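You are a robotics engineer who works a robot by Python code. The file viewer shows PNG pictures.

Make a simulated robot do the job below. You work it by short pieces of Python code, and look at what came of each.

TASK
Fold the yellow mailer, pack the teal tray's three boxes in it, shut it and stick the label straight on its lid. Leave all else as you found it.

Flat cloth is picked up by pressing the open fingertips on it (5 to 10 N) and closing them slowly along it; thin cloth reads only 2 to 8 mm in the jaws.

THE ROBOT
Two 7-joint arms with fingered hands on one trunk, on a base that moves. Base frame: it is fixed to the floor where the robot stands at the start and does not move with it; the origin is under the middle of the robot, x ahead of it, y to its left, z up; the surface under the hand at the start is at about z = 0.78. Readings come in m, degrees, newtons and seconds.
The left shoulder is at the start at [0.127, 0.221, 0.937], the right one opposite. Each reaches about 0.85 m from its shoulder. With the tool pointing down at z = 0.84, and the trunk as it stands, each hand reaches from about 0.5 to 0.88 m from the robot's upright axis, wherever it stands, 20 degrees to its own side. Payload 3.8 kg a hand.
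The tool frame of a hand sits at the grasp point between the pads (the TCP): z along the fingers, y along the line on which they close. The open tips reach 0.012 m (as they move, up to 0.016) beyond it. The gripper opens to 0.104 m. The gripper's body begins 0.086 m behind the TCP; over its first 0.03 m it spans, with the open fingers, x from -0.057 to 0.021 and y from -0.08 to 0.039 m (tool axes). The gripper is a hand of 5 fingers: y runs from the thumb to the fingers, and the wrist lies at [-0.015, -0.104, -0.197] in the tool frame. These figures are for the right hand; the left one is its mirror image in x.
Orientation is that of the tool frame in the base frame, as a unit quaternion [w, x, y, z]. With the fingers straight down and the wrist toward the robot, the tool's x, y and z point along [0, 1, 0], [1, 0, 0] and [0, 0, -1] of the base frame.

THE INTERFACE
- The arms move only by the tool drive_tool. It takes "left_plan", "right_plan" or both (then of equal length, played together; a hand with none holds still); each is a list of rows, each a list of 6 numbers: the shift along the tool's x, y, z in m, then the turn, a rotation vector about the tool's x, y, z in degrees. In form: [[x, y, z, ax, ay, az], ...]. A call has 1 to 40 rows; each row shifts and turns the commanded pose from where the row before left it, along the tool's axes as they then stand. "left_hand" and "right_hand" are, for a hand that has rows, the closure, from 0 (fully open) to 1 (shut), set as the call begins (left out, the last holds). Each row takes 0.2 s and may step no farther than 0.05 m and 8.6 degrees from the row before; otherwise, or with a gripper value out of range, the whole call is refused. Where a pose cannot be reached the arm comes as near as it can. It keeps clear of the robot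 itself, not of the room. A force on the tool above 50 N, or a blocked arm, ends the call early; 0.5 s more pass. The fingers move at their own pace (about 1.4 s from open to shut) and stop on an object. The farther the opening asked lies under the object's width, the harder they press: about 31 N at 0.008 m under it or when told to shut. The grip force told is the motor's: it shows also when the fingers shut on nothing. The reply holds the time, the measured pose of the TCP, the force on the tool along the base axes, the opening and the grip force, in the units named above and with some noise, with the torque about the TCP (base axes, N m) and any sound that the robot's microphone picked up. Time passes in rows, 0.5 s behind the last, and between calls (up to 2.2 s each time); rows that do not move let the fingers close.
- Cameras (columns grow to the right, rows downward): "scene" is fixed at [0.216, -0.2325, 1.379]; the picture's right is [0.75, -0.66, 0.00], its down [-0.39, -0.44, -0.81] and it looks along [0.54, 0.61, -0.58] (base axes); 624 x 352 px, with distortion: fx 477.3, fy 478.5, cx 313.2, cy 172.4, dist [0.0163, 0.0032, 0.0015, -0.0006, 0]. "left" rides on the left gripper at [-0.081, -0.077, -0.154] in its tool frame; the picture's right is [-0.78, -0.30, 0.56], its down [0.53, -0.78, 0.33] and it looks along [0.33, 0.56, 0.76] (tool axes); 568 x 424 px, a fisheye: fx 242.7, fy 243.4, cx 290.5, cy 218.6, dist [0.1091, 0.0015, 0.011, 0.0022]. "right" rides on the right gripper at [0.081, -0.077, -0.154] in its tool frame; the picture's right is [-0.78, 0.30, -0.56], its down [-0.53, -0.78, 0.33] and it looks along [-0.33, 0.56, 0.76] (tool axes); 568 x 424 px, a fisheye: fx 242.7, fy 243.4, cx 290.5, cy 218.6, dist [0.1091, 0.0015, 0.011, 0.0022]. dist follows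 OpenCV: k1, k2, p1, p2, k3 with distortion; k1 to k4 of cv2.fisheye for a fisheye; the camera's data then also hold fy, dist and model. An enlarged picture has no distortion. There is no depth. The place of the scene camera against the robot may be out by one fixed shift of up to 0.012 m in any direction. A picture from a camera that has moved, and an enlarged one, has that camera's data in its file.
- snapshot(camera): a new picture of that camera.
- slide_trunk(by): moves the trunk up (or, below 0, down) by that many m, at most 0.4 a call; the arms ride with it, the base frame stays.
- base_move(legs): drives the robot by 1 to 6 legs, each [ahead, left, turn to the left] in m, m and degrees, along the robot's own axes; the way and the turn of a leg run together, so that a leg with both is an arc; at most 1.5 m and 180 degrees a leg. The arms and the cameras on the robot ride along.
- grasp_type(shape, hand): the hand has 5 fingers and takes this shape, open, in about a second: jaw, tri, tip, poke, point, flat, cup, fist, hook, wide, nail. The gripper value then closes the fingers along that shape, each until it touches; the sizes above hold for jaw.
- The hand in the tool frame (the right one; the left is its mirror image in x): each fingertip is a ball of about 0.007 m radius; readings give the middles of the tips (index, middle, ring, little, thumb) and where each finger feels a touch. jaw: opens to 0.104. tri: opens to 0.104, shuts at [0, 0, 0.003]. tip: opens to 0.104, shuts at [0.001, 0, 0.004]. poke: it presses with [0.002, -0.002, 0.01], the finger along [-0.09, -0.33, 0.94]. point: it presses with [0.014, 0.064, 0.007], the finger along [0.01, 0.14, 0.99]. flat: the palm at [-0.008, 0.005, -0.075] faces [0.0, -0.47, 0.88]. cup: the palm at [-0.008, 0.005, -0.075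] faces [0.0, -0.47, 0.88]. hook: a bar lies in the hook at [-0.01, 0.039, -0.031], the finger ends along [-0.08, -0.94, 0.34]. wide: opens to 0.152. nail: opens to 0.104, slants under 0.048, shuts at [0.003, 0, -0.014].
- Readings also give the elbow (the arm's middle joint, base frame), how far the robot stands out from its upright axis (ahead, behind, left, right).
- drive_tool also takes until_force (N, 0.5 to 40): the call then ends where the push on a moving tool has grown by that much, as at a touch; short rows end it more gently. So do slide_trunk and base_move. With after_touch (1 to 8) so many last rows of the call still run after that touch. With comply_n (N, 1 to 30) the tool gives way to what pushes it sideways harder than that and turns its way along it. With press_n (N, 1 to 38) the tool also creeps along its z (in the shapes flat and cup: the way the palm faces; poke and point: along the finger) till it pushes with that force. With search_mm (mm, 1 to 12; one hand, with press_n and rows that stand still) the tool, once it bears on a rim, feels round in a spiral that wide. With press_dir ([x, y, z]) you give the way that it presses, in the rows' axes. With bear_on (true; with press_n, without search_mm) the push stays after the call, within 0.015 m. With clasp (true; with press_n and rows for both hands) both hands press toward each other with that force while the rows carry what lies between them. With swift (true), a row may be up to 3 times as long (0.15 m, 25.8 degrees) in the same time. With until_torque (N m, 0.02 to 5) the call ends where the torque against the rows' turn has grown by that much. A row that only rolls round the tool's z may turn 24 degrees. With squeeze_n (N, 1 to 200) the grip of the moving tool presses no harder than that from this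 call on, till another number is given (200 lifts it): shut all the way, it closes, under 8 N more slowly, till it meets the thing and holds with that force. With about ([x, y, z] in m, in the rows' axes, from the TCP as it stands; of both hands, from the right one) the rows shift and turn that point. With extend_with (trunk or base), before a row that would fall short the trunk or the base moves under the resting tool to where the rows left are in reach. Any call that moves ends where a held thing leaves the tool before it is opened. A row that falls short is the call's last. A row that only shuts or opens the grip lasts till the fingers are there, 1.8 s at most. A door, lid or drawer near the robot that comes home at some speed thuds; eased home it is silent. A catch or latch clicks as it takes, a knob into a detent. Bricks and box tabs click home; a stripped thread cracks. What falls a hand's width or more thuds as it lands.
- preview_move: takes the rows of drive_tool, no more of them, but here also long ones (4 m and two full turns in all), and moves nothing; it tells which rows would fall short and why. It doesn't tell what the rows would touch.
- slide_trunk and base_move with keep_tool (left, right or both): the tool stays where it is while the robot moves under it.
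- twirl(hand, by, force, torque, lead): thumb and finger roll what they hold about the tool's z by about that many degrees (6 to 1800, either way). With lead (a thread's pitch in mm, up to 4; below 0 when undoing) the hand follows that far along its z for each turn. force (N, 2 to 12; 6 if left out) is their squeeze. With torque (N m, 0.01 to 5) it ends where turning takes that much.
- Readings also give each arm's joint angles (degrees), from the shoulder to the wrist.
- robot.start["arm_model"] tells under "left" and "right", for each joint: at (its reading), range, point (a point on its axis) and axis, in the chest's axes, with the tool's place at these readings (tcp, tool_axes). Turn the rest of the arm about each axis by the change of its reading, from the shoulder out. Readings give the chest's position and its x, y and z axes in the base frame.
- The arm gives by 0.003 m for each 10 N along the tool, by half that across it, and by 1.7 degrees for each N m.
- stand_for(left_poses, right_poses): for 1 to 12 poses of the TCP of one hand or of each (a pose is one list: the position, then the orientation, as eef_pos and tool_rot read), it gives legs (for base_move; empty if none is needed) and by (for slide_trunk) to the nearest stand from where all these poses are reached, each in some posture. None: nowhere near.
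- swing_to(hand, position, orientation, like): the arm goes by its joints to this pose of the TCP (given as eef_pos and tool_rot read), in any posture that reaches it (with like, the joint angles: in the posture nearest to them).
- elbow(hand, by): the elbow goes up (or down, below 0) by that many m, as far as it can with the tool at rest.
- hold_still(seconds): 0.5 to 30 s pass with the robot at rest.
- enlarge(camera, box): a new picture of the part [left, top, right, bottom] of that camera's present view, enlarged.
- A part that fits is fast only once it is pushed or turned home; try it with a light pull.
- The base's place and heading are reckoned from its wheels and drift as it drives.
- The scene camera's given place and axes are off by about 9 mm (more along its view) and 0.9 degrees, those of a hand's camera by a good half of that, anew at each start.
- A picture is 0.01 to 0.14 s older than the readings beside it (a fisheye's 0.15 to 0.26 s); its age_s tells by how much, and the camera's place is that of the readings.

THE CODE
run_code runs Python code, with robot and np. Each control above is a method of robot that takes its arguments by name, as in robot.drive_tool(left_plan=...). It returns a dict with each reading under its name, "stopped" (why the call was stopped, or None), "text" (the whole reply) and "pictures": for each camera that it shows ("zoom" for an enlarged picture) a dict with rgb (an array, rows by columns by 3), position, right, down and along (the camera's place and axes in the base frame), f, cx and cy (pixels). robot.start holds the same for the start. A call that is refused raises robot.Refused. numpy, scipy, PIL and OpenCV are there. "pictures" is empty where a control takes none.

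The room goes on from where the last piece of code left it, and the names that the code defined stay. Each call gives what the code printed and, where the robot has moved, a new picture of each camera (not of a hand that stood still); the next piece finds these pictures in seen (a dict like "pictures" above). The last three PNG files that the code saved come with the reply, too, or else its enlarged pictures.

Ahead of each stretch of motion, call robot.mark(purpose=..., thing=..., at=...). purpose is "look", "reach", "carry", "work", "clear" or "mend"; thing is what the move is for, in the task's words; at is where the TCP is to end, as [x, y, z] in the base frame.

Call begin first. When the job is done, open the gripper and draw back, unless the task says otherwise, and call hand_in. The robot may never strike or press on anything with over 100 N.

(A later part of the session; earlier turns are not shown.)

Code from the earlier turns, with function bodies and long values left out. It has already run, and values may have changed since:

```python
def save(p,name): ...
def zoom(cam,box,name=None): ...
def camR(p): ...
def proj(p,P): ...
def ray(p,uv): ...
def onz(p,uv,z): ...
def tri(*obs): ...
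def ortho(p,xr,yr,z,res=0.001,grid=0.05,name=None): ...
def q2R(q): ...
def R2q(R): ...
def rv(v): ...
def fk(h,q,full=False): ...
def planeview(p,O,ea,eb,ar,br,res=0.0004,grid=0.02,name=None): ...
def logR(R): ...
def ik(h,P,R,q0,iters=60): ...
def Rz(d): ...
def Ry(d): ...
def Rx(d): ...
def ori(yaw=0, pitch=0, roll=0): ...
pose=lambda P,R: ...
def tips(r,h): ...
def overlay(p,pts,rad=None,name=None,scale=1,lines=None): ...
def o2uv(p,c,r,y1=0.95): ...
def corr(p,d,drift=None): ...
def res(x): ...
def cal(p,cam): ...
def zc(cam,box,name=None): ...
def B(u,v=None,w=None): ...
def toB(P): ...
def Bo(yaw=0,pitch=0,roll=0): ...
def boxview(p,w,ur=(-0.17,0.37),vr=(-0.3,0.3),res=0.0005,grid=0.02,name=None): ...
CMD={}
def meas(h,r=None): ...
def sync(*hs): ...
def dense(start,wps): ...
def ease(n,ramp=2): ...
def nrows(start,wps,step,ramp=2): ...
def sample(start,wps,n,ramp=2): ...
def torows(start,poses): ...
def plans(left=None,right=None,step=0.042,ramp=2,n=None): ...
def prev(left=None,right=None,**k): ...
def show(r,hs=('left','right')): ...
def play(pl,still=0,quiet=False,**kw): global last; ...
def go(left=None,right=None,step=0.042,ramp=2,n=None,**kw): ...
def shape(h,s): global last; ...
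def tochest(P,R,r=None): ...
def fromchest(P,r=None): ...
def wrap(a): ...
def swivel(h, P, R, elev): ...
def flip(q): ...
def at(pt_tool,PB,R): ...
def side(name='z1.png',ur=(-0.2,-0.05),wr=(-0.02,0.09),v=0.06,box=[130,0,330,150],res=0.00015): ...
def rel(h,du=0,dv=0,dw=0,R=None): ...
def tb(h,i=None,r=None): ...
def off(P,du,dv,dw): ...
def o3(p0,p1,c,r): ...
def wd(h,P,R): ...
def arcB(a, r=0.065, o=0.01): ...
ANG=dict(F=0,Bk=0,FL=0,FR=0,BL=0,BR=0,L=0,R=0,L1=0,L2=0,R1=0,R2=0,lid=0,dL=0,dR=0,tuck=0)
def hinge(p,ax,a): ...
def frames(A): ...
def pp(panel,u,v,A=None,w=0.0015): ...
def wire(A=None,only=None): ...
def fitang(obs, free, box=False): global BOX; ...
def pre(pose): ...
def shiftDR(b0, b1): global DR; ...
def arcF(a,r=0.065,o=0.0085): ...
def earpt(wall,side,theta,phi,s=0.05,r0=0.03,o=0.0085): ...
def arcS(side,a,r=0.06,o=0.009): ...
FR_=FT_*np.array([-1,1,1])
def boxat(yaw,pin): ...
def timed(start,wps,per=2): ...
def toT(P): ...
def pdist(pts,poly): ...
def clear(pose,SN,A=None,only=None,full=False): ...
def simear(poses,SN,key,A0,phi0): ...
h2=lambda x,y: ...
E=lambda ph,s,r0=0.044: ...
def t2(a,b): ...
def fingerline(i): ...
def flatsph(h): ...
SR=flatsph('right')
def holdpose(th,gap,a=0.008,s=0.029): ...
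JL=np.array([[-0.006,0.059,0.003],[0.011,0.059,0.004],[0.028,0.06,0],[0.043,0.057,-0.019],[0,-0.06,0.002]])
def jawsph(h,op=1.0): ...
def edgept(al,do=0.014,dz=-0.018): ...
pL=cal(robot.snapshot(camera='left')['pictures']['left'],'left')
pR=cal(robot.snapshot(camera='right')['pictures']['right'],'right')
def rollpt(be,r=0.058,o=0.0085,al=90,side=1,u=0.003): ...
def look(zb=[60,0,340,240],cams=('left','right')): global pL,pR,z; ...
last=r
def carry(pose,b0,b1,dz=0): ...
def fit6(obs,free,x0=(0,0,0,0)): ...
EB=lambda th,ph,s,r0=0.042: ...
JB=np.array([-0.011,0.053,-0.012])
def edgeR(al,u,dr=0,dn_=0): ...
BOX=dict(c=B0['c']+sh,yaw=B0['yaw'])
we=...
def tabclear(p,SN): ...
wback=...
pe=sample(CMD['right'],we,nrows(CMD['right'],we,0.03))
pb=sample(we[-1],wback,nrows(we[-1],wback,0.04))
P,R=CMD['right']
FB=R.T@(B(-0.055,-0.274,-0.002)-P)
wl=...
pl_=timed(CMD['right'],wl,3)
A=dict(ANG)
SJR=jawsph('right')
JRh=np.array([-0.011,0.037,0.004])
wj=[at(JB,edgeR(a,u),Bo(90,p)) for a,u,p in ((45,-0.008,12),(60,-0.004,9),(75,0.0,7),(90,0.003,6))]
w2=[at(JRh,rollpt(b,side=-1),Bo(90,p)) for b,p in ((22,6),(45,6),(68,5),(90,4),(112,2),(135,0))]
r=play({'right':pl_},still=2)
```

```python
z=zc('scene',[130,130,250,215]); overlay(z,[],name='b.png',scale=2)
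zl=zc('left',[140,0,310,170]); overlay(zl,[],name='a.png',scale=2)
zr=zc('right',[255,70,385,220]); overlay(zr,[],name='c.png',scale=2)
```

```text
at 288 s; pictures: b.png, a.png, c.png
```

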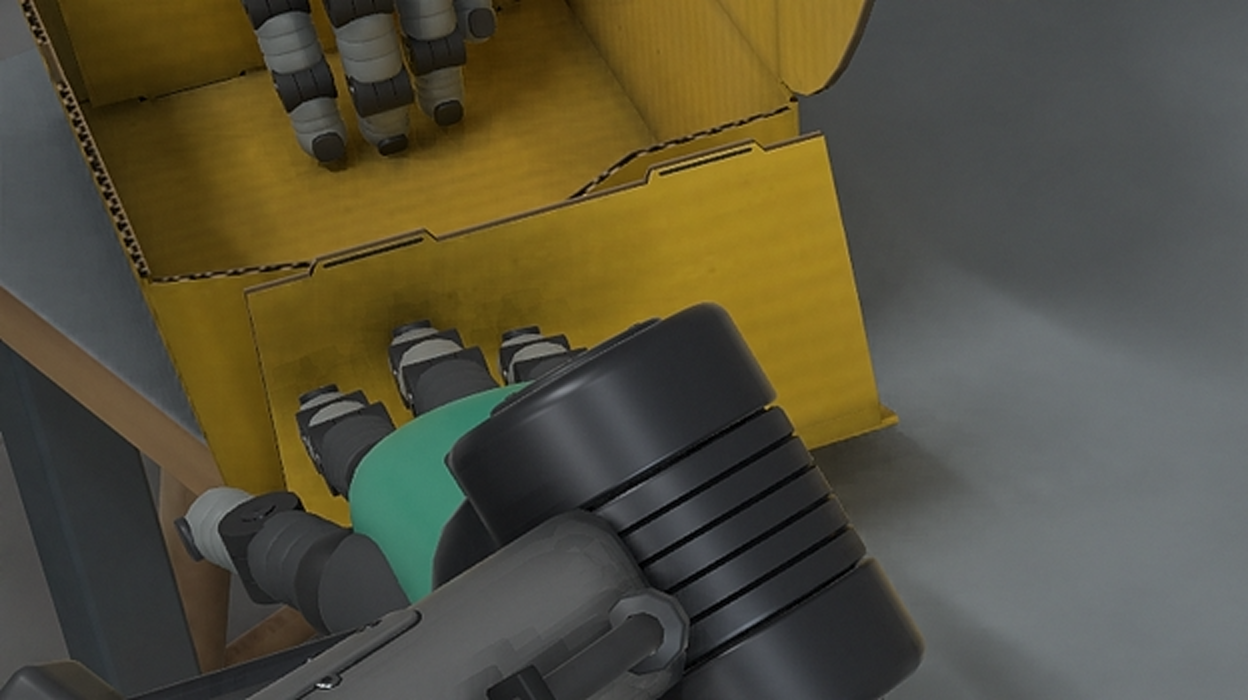

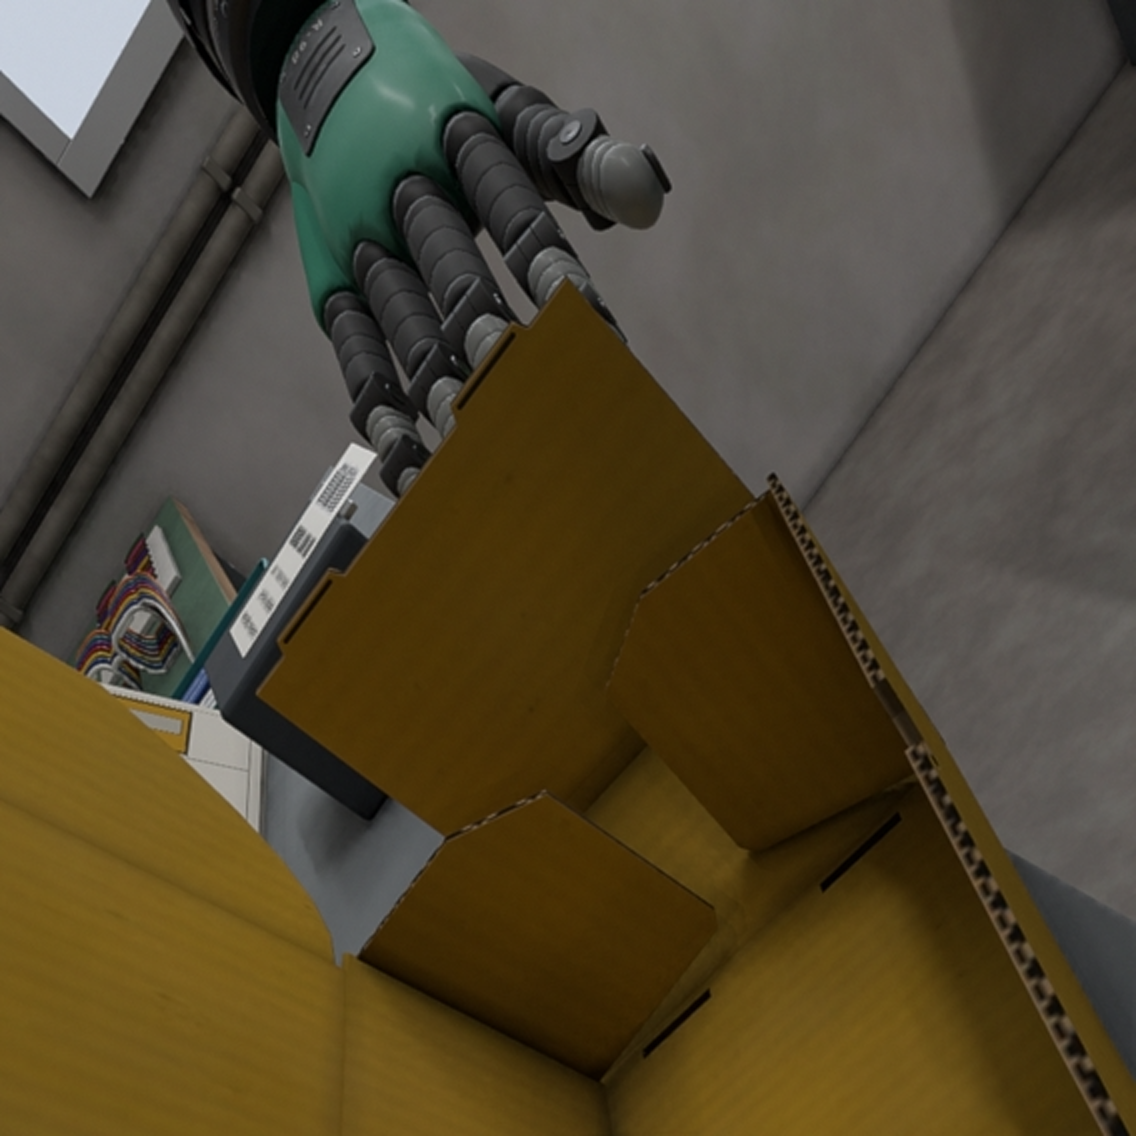

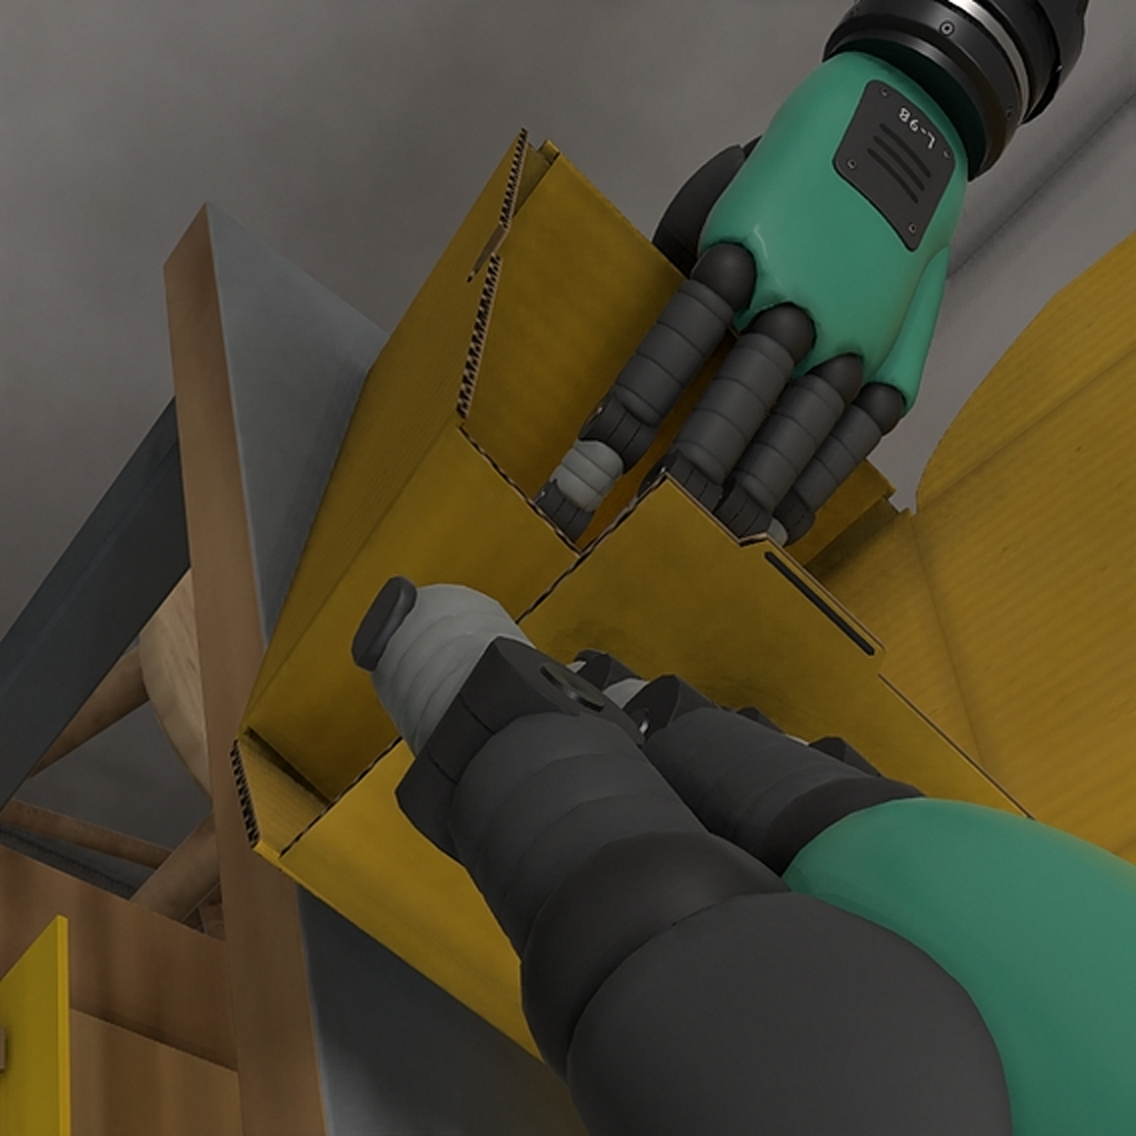

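```python
ANG.update(R=25,R1=35,R2=35,F=82,FR=68)
obs=[(z,h2(146,279),'F',-149,-110),(z,h2(795,100),'Bk',149,-109),(z,h2(899,421),'R',72.5,-191),(z,h2(824,133),'R2',65.5,-273),(z,h2(246,292),'R2',-65.5,-273),(zl,h2(567,278),'R2',-65.5,-273),(zl,h2(258,692),'R2',65.5,-273),(zl,h2(750,851),'FR',-77,-177),(zl,h2(608,685),'FR',-131,-177),(zl,h2(715,912),'BR',79,-177),(zl,h2(544,793),'BR',131,-177),(zl,h2(772,478),'F',-149,-110),(zl,h2(601,1080),'base',71.5,-110),(zr,h2(258,845),'R',-72.5,-191),(zr,h2(668,473),'R2',-65.5,-273),(z,h2(145,98),'base',-23,104.5)]
fitang(obs,['F','Bk','FR','BR','R','R1','R2'],box=True); print(BOX)
print(pp('FR',-0.077,-0.177),pp('BR',0.077,-0.177),pp('R',0,-0.191),pp('R2',0,-0.198),pp('R2',0,-0.273),tb('right',1))
```

```text
{'F': 86.0, 'Bk': 79.4, 'FR': 71.5, 'BR': 93.4, 'R': 23.1, 'R1': 69.7, 'R2': -1.1} [-13.1139   0.4462   5.3676] res mm [3.7 2.9 5.8 3.5 2.5 0.4 2.  2.7 3.4 2.  2.5 2.4 5.  3.4 3.6 6.9]
{'c': array([0.5541, 0.658 , 0.78  ]), 'yaw': np.float64(-8.532883925611543)}
[-0.0085 -0.1312  0.0114] [ 0.0068 -0.1061  0.0193] [ 0.     -0.1847  0.0321] [ 0.     -0.1844  0.0391] [ 0.     -0.1822  0.1141] [-0.0342 -0.1884  0.0921]
at 288 s; pictures: none, as the robot has not moved
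```

```python
BOX=dict(c=np.array([0.5673,0.6576,0.78]),yaw=-13.9)
ANG.update(R=25,R1=35,R2=35,F=82,FR=68,Bk=82,BR=85)
fitang(obs,['F','Bk','FR','BR','R','R1','R2'])
overlay(z,[],name='b.png',scale=2,lines=wire());overlay(zl,[],name='a.png',scale=2,lines=wire());overlay(zr,[],name='c.png',scale=2,lines=wire())
```

```text
{'F': 84.5, 'Bk': 81.4, 'FR': 71.5, 'BR': 88.6, 'R': 22.8, 'R1': 68.9, 'R2': -1.1} [] res mm [ 1.6  1.1  5.1  4.4  4.2  3.6  4.4  1.4  3.   1.2  1.4  1.4  3.2  4.2  3.7 28.8]
at 288 s; pictures: b.png, a.png, c.png
```

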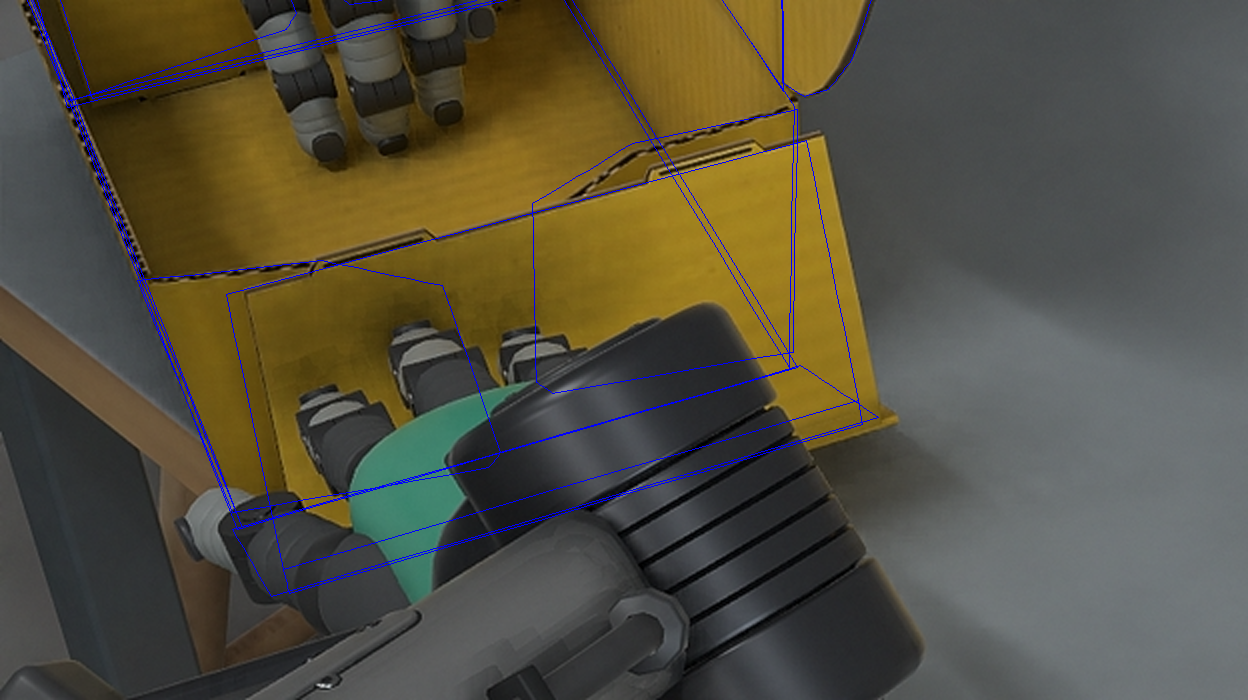

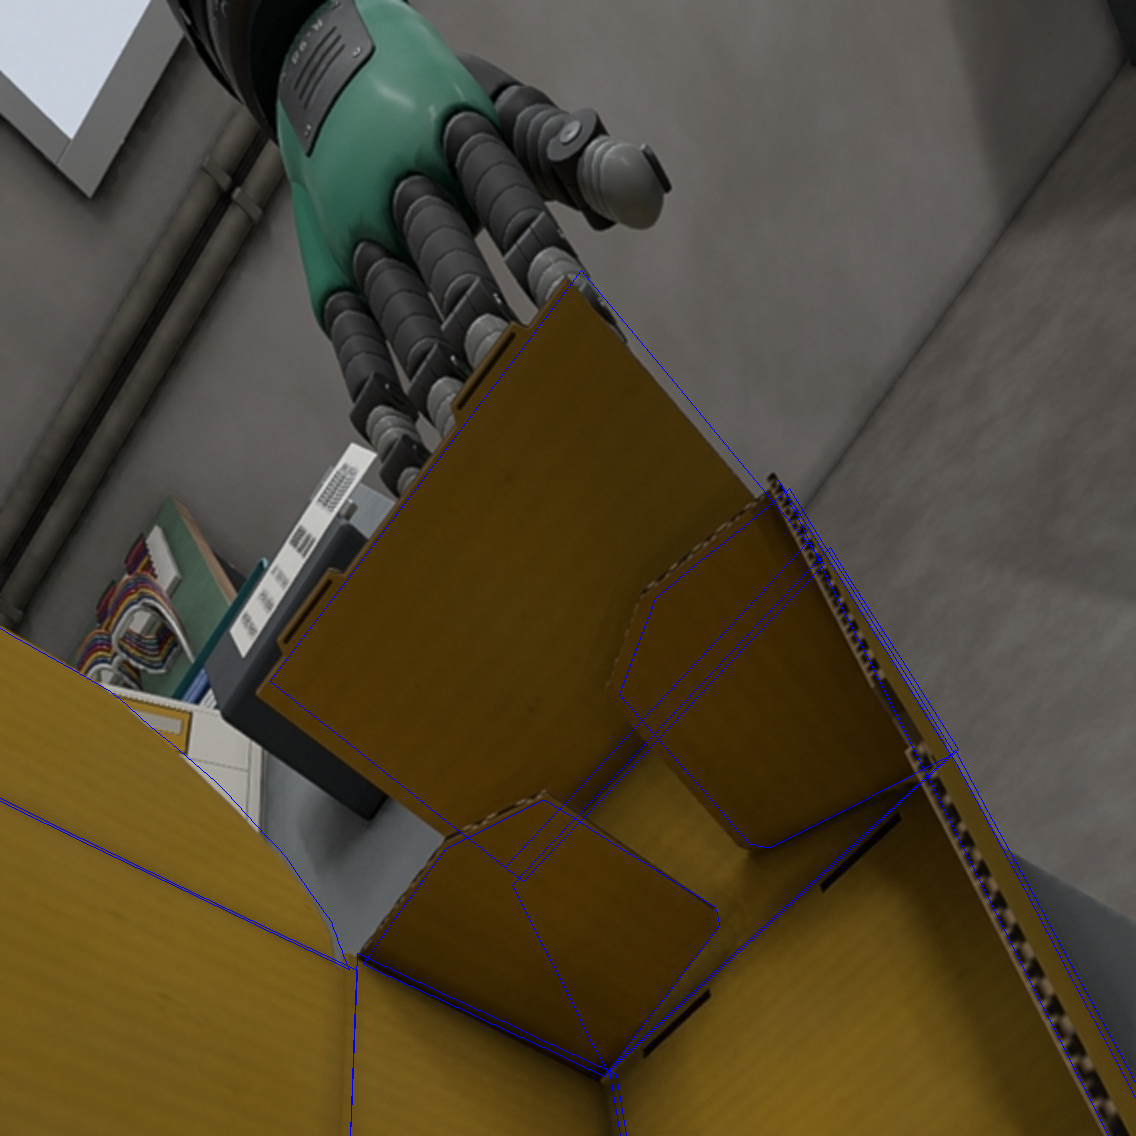

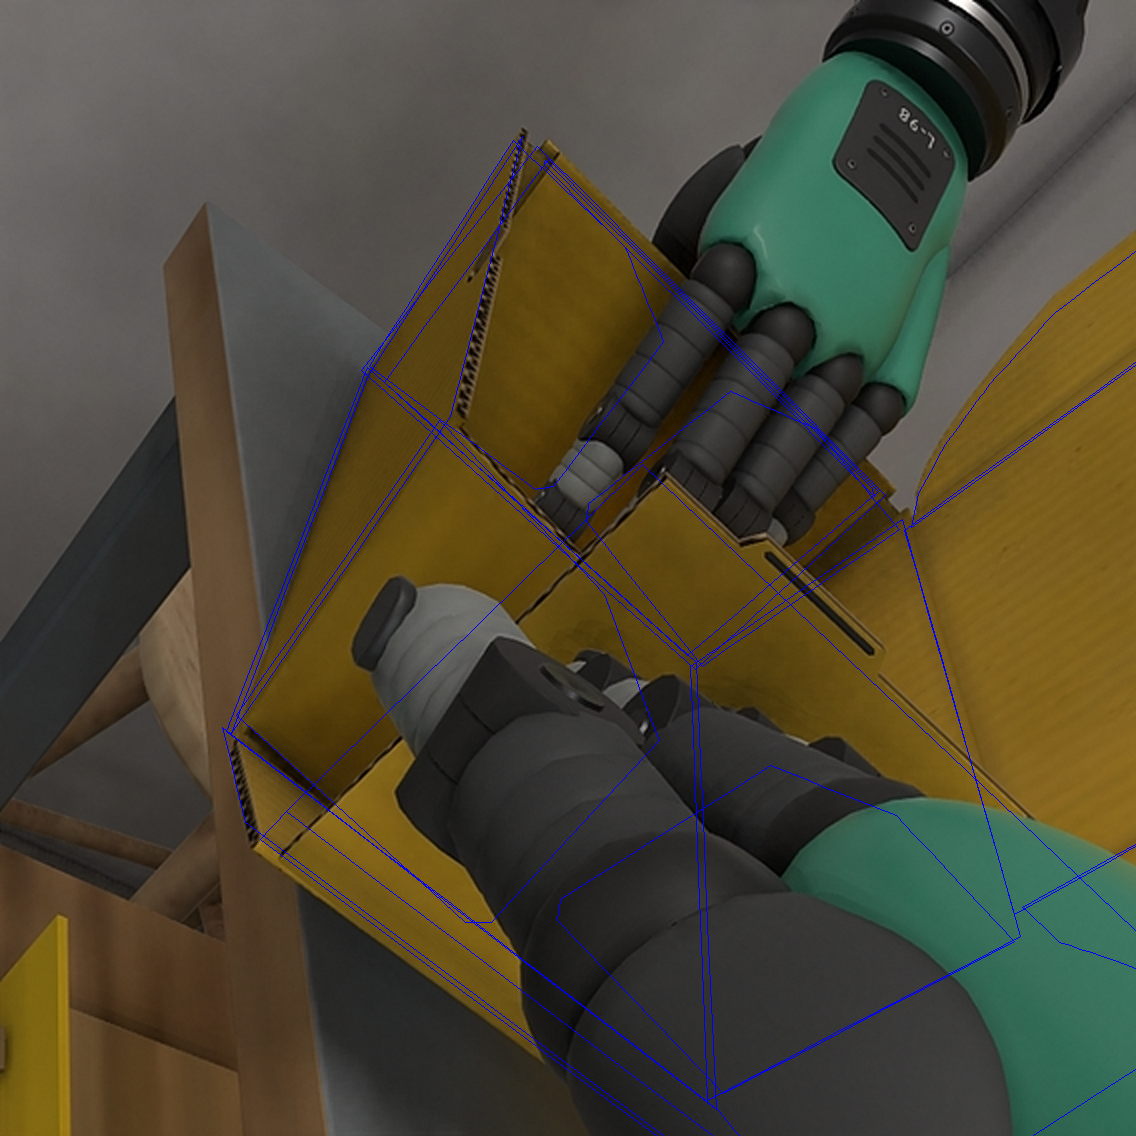

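```python
BOX=dict(c=BOX['c']+Rz(BOX['yaw'])@np.array([0.002,0,0]),yaw=BOX['yaw']+0.4)
w4=[at(FR_[1],(-0.015,-0.196,0.062),Bo(90,14)),at(FR_[1],(-0.008,-0.195,0.036),Bo(90,14)),at(FR_[1],(-0.005,-0.184,0.044),Bo(90,14)),at(FR_[1],(-0.003,-0.171,0.055),Bo(90,14))]
p4=timed(CMD['right'],w4,2); print([tabclear(p,SR) for p in p4])
print(robot.preview_move(right_plan=torows(CMD['right'],p4))['text'])
robot.mark(purpose='mend',thing='yellow mailer: raise the right side wall past the ear',at=[float(x) for x in w4[-1][0]])
r=play({'right':p4},until_force=7); show(r,('left',)); print(tb('right'))
ANG.update(R=50,R1=25,R2=10,FR=86)
look([90,40,290,270])
```

```text
[(np.float64(67.2), 'M0.0'), (np.float64(55.0), 'M0.0'), (np.float64(42.0), 'M0.0'), (np.float64(29.0), 'M0.0'), (np.float64(33.0), 'M0.0'), (np.float64(37.0), 'M0.0'), (np.float64(42.5), 'M0.0'), (np.float64(48.0), 'M0.0')]
every row is in reach
right fingertips at the last pose, as now bent (base frame): [[0.502, 0.486, 0.838], [0.528, 0.493, 0.84], [0.545, 0.478, 0.838], [0.562, 0.448, 0.845], [0.463, 0.451, 0.851]]
t 291.7 stopped: stopped in row 6 (right hand): the force on the tool changed by as much as was asked; the commanded pose now lies on the row's line, as far along as the tool got
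  > left_touch: [-, [0.007, 0.062, 0.0106], -, -, -]
  > right_touch: [-, [-0.0069, 0.1114, -0.0159], -, -, -]
  > right joints allow a turn about the tool's z of: [40.0, -130.0]
  > stopped in row 6 (right hand): the force on the tool changed by as much as was asked; the commanded pose now lies on the row's line, as far along as the tool got
  right B [-0.0182 -0.2935 -0.0061] F(B) [-0.3 -5.5  0.1] w 0.0001 g 0.0 q [113.9, 95.0, -125.4, 107.3, 139.0, -50.0, -88.0] err [0. 0. 0.] 0.0
t 291.7 stopped: stopped in row 6 (right hand): the force on the tool changed by as much as was asked; the commanded pose now lies on the row's line, as far along as the tool got
  > left_touch: [-, [0.007, 0.062, 0.0106], -, -, -]
  > right_touch: [-, [-0.0069, 0.1114, -0.0159], -, -, -]
  > right joints allow a turn about the tool's z of: [40.0, -130.0]
  > stopped in row 6 (right hand): the force on the tool changed by as much as was asked; the commanded pose now lies on the row's line, as far along as the tool got
  left B [-0.0099  0.1041  0.015 ] F(B) [ 1.4  3.3 16.5] w 0.1013 g 0.1 q [68.7, 22.0, -50.1, 71.9, 86.4, -89.5, -70.4] err [ 0.8 -0.3  0.7] 0.2
[[-0.0299 -0.2061  0.0412]
 [-0.007  -0.1974  0.0355]
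 [ 0.0136 -0.2052  0.0412]
 [ 0.0367 -0.2296  0.0474]
 [-0.0596 -0.2504  0.0537]]
at 292 s; pictures: scene, right, b.png, a.png, c.png
```

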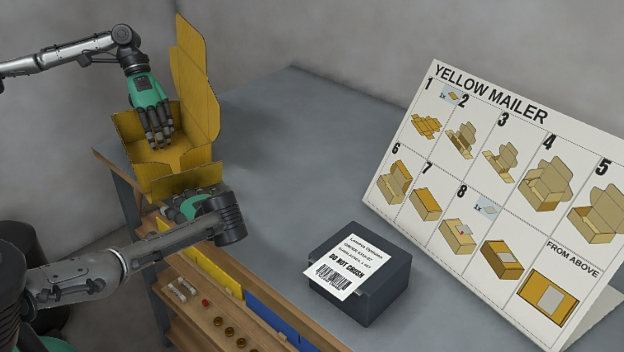

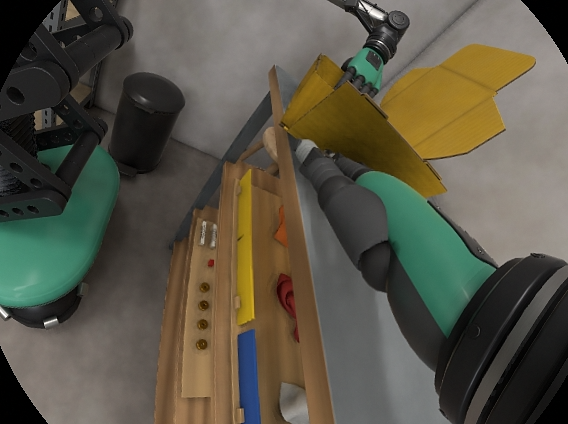

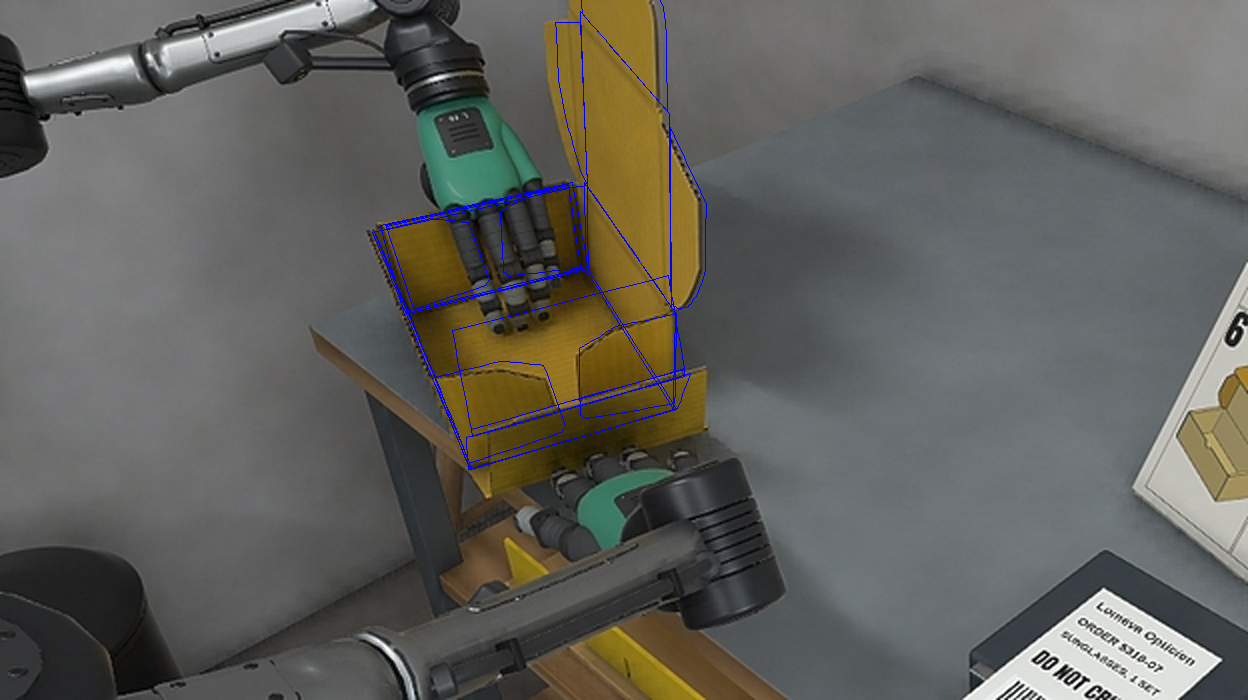

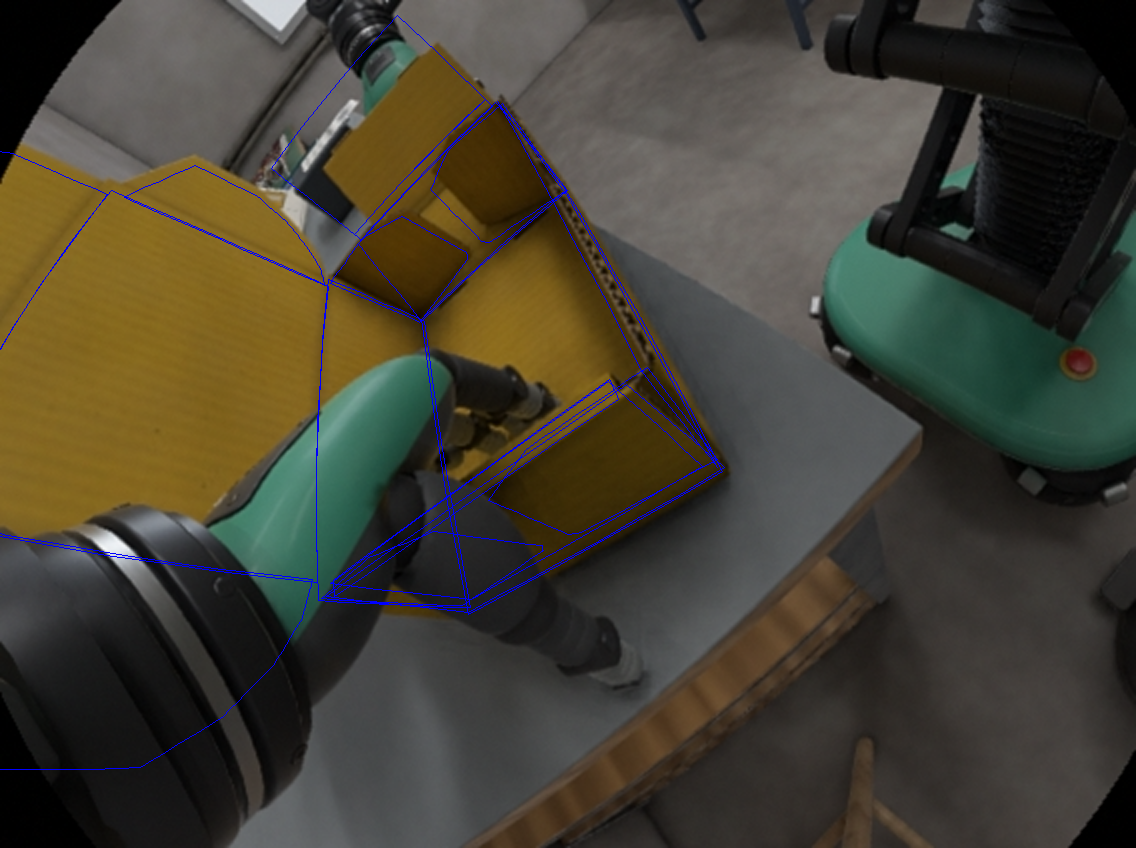

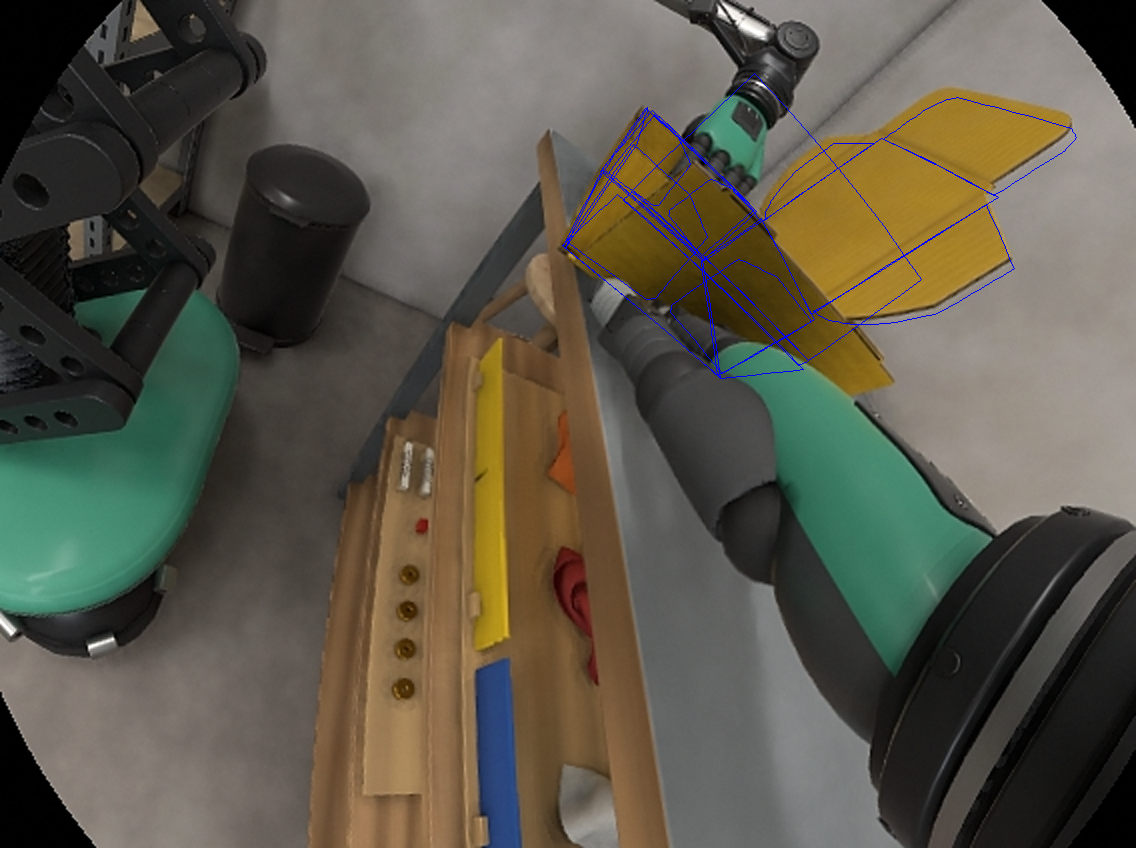

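```python
w4=[at(FR_[1],(-0.006,-0.200,0.020),Bo(90,16)),at(FR_[1],(-0.006,-0.190,0.013),Bo(90,17)),at(FR_[1],(-0.006,-0.178,0.014),Bo(90,17)),at(FR_[1],(-0.006,-0.175,0.026),Bo(90,17)),at(FR_[1],(-0.005,-0.168,0.040),Bo(90,16)),at(FR_[1],(-0.004,-0.157,0.052),Bo(90,15))]
print([tabclear(p,SR) for p in w4])
print(robot.preview_move(right_plan=torows(CMD['right'],w4))['text'])
r=play({'right':w4[:3]}); print(tb('right'))
r=play({'right':timed(CMD['right'],w4[3:],2)},until_force=7); show(r,('left',)); print(tb('right'))
look([90,40,290,270])
```

```text
[(np.float64(12.6), 'I0.0'), (np.float64(5.3), 'I0.0'), (np.float64(6.3), 'I0.0'), (np.float64(18.3), 'I0.0'), (np.float64(32.5), 'I0.0'), (np.float64(44.8), 'I0.0')]
every row is in reach
right fingertips at the last pose, as now bent (base frame): [[0.505, 0.503, 0.835], [0.529, 0.507, 0.83], [0.549, 0.495, 0.835], [0.565, 0.465, 0.841], [0.467, 0.468, 0.847]]
t 292.8 stopped: None
  > left_touch: [-, [0.008, 0.0547, 0.012], -, -, [-0.0085, -0.0256, -0.0622]]
  > right_touch: [-, [-0.0103, 0.1215, -0.0298], -, -, -]
  > right joints allow a turn about the tool's z of: [40.0, -130.0]
  right B [-0.0154 -0.2752 -0.0311] F(B) [ -0.1 -14.2   5.1] w 0.0001 g 0.0 q [109.8, 89.6, -128.9, 103.4, 153.0, -45.4, -101.8] err [ 1.1 -1.2  3.7] 2.4
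[[-0.0273 -0.1923  0.0237]
 [-0.0049 -0.1781  0.0358]
 [ 0.0162 -0.1915  0.0241]
 [ 0.0393 -0.2165  0.0283]
 [-0.0572 -0.2374  0.032 ]]
t 295.7 stopped: stopped in row 6 (right hand): the force on the tool changed by as much as was asked; the commanded pose now lies on the row's line, as far along as the tool got
  > left_touch: [-, [0.0078, 0.0587, 0.0112], -, -, [-0.0093, -0.0287, -0.0634]]
  > right_touch: [-, [-0.0074, 0.1241, -0.0349], -, -, -]
  > right joints allow a turn about the tool's z of: [30.0, -140.0]
  > stopped in row 6 (right hand): the force on the tool changed by as much as was asked; the commanded pose now lies on the row's line, as far along as the tool got
  right B [-0.0114 -0.2557  0.0053] F(B) [-0.5 -2.2  0.7] w 0.0001 g 0.0 q [112.6, 91.3, -123.5, 109.2, 140.6, -45.9, -85.2] err [0. 0. 0.] 0.0
t 295.7 stopped: stopped in row 6 (right hand): the force on the tool changed by as much as was asked; the commanded pose now lies on the row's line, as far along as the tool got
  > left_touch: [-, [0.0078, 0.0587, 0.0112], -, -, [-0.0093, -0.0287, -0.0634]]
  > right_touch: [-, [-0.0074, 0.1241, -0.0349], -, -, -]
  > right joints allow a turn about the tool's z of: [30.0, -140.0]
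  > stopped in row 6 (right hand): the force on the tool changed by as much as was asked; the commanded pose now lies on the row's line, as far along as the tool got
  left B [-0.0127  0.1058  0.0148] F(B) [-0.1  7.8 19. ] w 0.0908 g 0.0 q [68.6, 22.0, -49.9, 71.7, 86.7, -89.8, -70.9] err [-2.   1.4  0.5] 0.4
[[-0.023  -0.1697  0.0551]
 [ 0.0003 -0.1525  0.071 ]
 [ 0.0205 -0.169   0.0553]
 [ 0.0436 -0.1936  0.0609]
 [-0.0529 -0.2142  0.0661]]
at 298 s; pictures: scene, right, left, b.png, a.png, c.png
```

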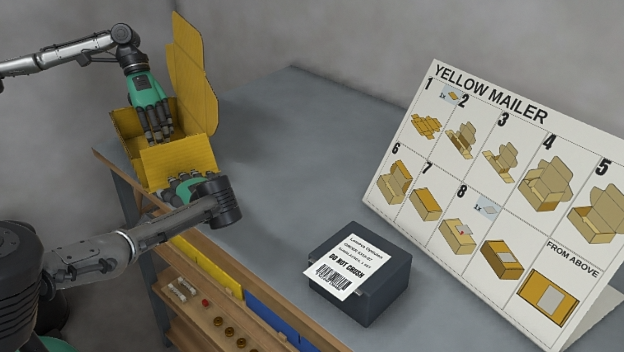

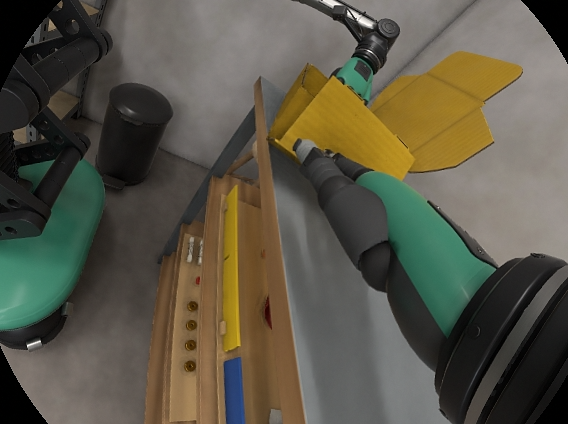

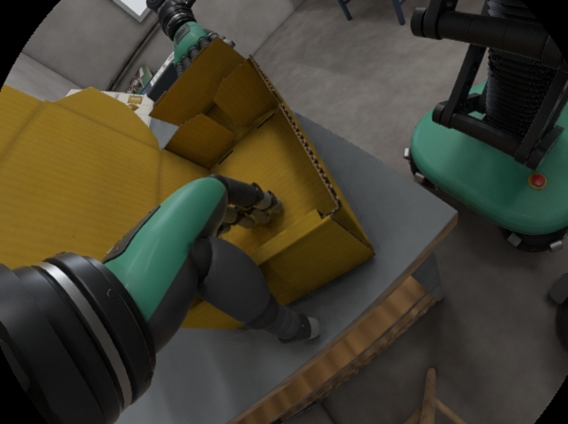

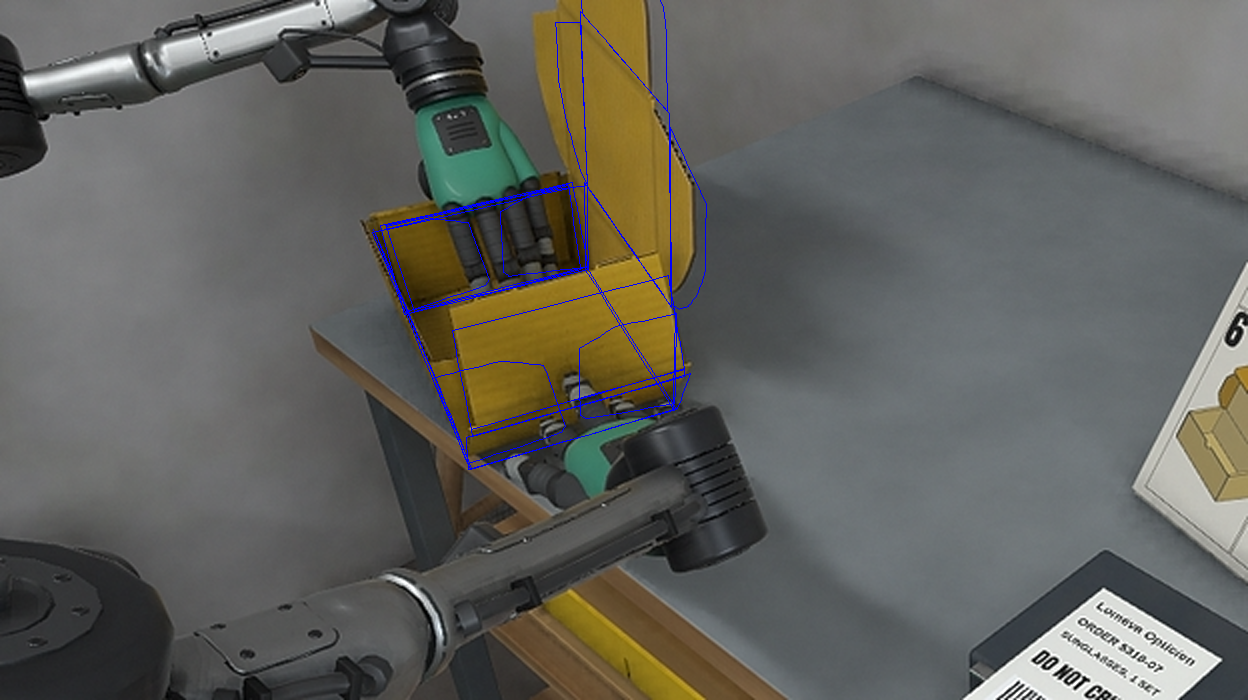

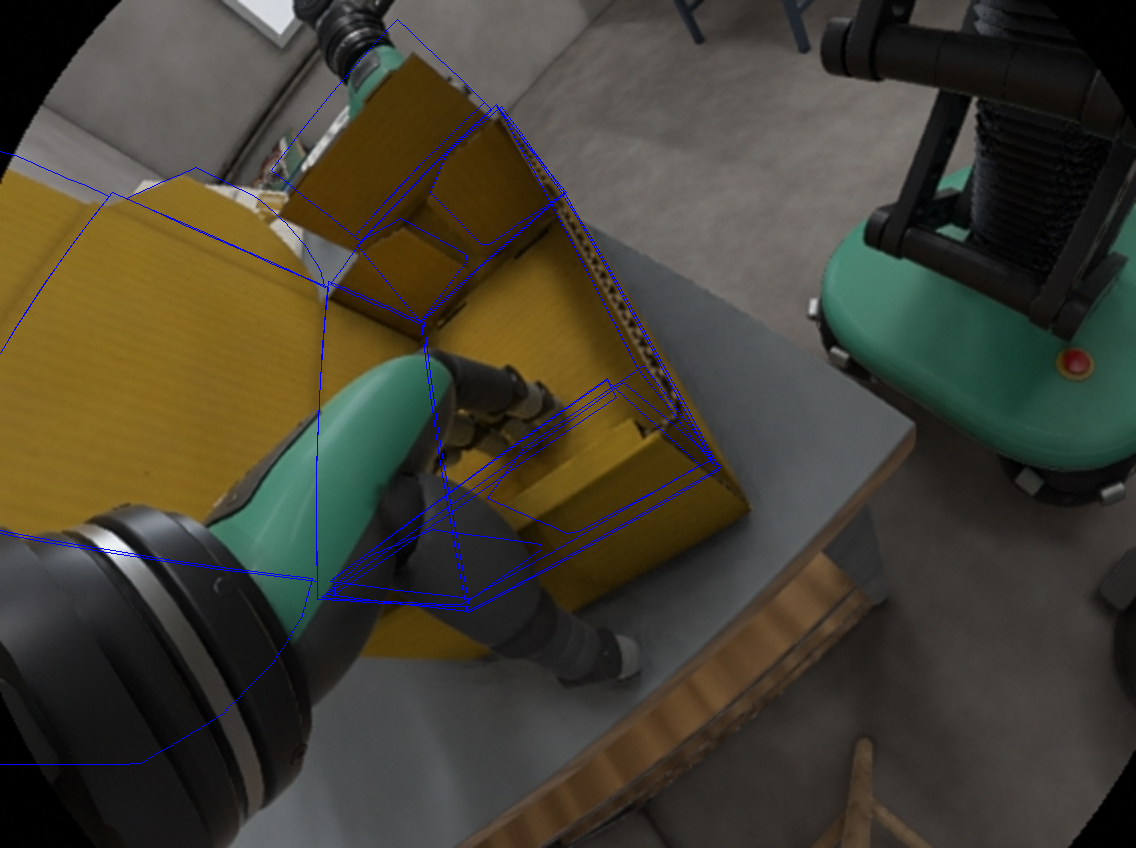

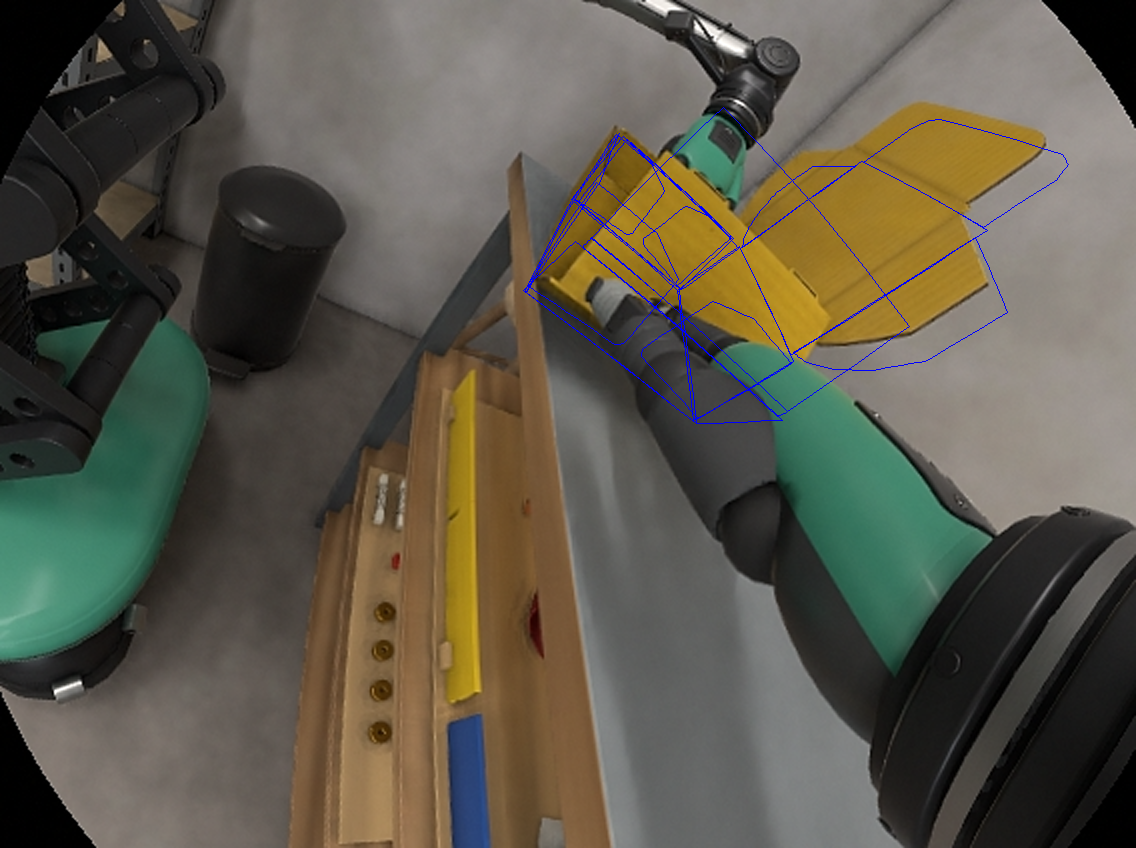

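```python
ANG.update(R=42,R1=50,R2=10,FR=82,F=83,Bk=82)
obs=[(z,h2(362,221),'F',-149,110),(z,h2(430,361),'F',-149,-110),(z,h2(567,172),'L',72.5,191),(z,h2(450,309),'R2',-65.5,-273),(z,h2(658,253),'R2',65.5,-273),(z,h2(690,365),'R',72.5,-191),(pL,h2(750,511),'base',-72.5,113),(pL,h2(679,417),'F',-149,110),(pL,h2(501,112),'F',-149,-110),(pL,h2(421,339),'base',71.5,-110),(pL,h2(412,54),'R2',-65.5,-273),(pL,h2(280,214),'R2',65.5,-273),(pL,h2(329,288),'Bk',149,-110),(pR,h2(663,152),'R2',-65.5,-273),(pL,h2(516,258),'base',-23,-106.4),(pL,h2(467,303),'base',23,-106.4)]
fitang(obs,['F','Bk','R','R1'],box=True); print(BOX,[np.round(toT(B(*p)),3) for p in ((-0.0725,-0.113,0),(-0.0725,0.113,0))])
print(tb('left'),tb('right'))
z=zc('scene',[105,90,265,240]); overlay(z,[],name='b.png',scale=2,lines=wire())
zl=zc('left',[140,0,310,190]); overlay(zl,[],name='a.png',scale=2,lines=wire())
```

```text
{'F': 82.1, 'Bk': 88.9, 'R': 40.4, 'R1': 63.7} [ 5.5605 18.3975  0.8858] res mm [ 1.6  1.4  2.2  3.5  6.6  6.7  2.7  1.   1.2  2.7  2.7  5.2  2.4 15.3  1.5  0.4]
{'c': array([0.5748, 0.6755, 0.78  ]), 'yaw': np.float64(-12.61416539077826)} [array([-0.004, -0.24 ]), array([ 0.063, -0.024])]
[[-0.0188  0.0289  0.0115]
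 [-0.0017  0.0303  0.0104]
 [ 0.0149  0.0281  0.0144]
 [ 0.0297  0.0306  0.0324]
 [-0.0121  0.1432  0.014 ]] [[-0.027  -0.1885  0.0551]
 [-0.0035 -0.1717  0.071 ]
 [ 0.0165 -0.1884  0.0553]
 [ 0.0391 -0.2135  0.0609]
 [-0.0576 -0.2326  0.0661]]
at 301 s; pictures: b.png, a.png
```

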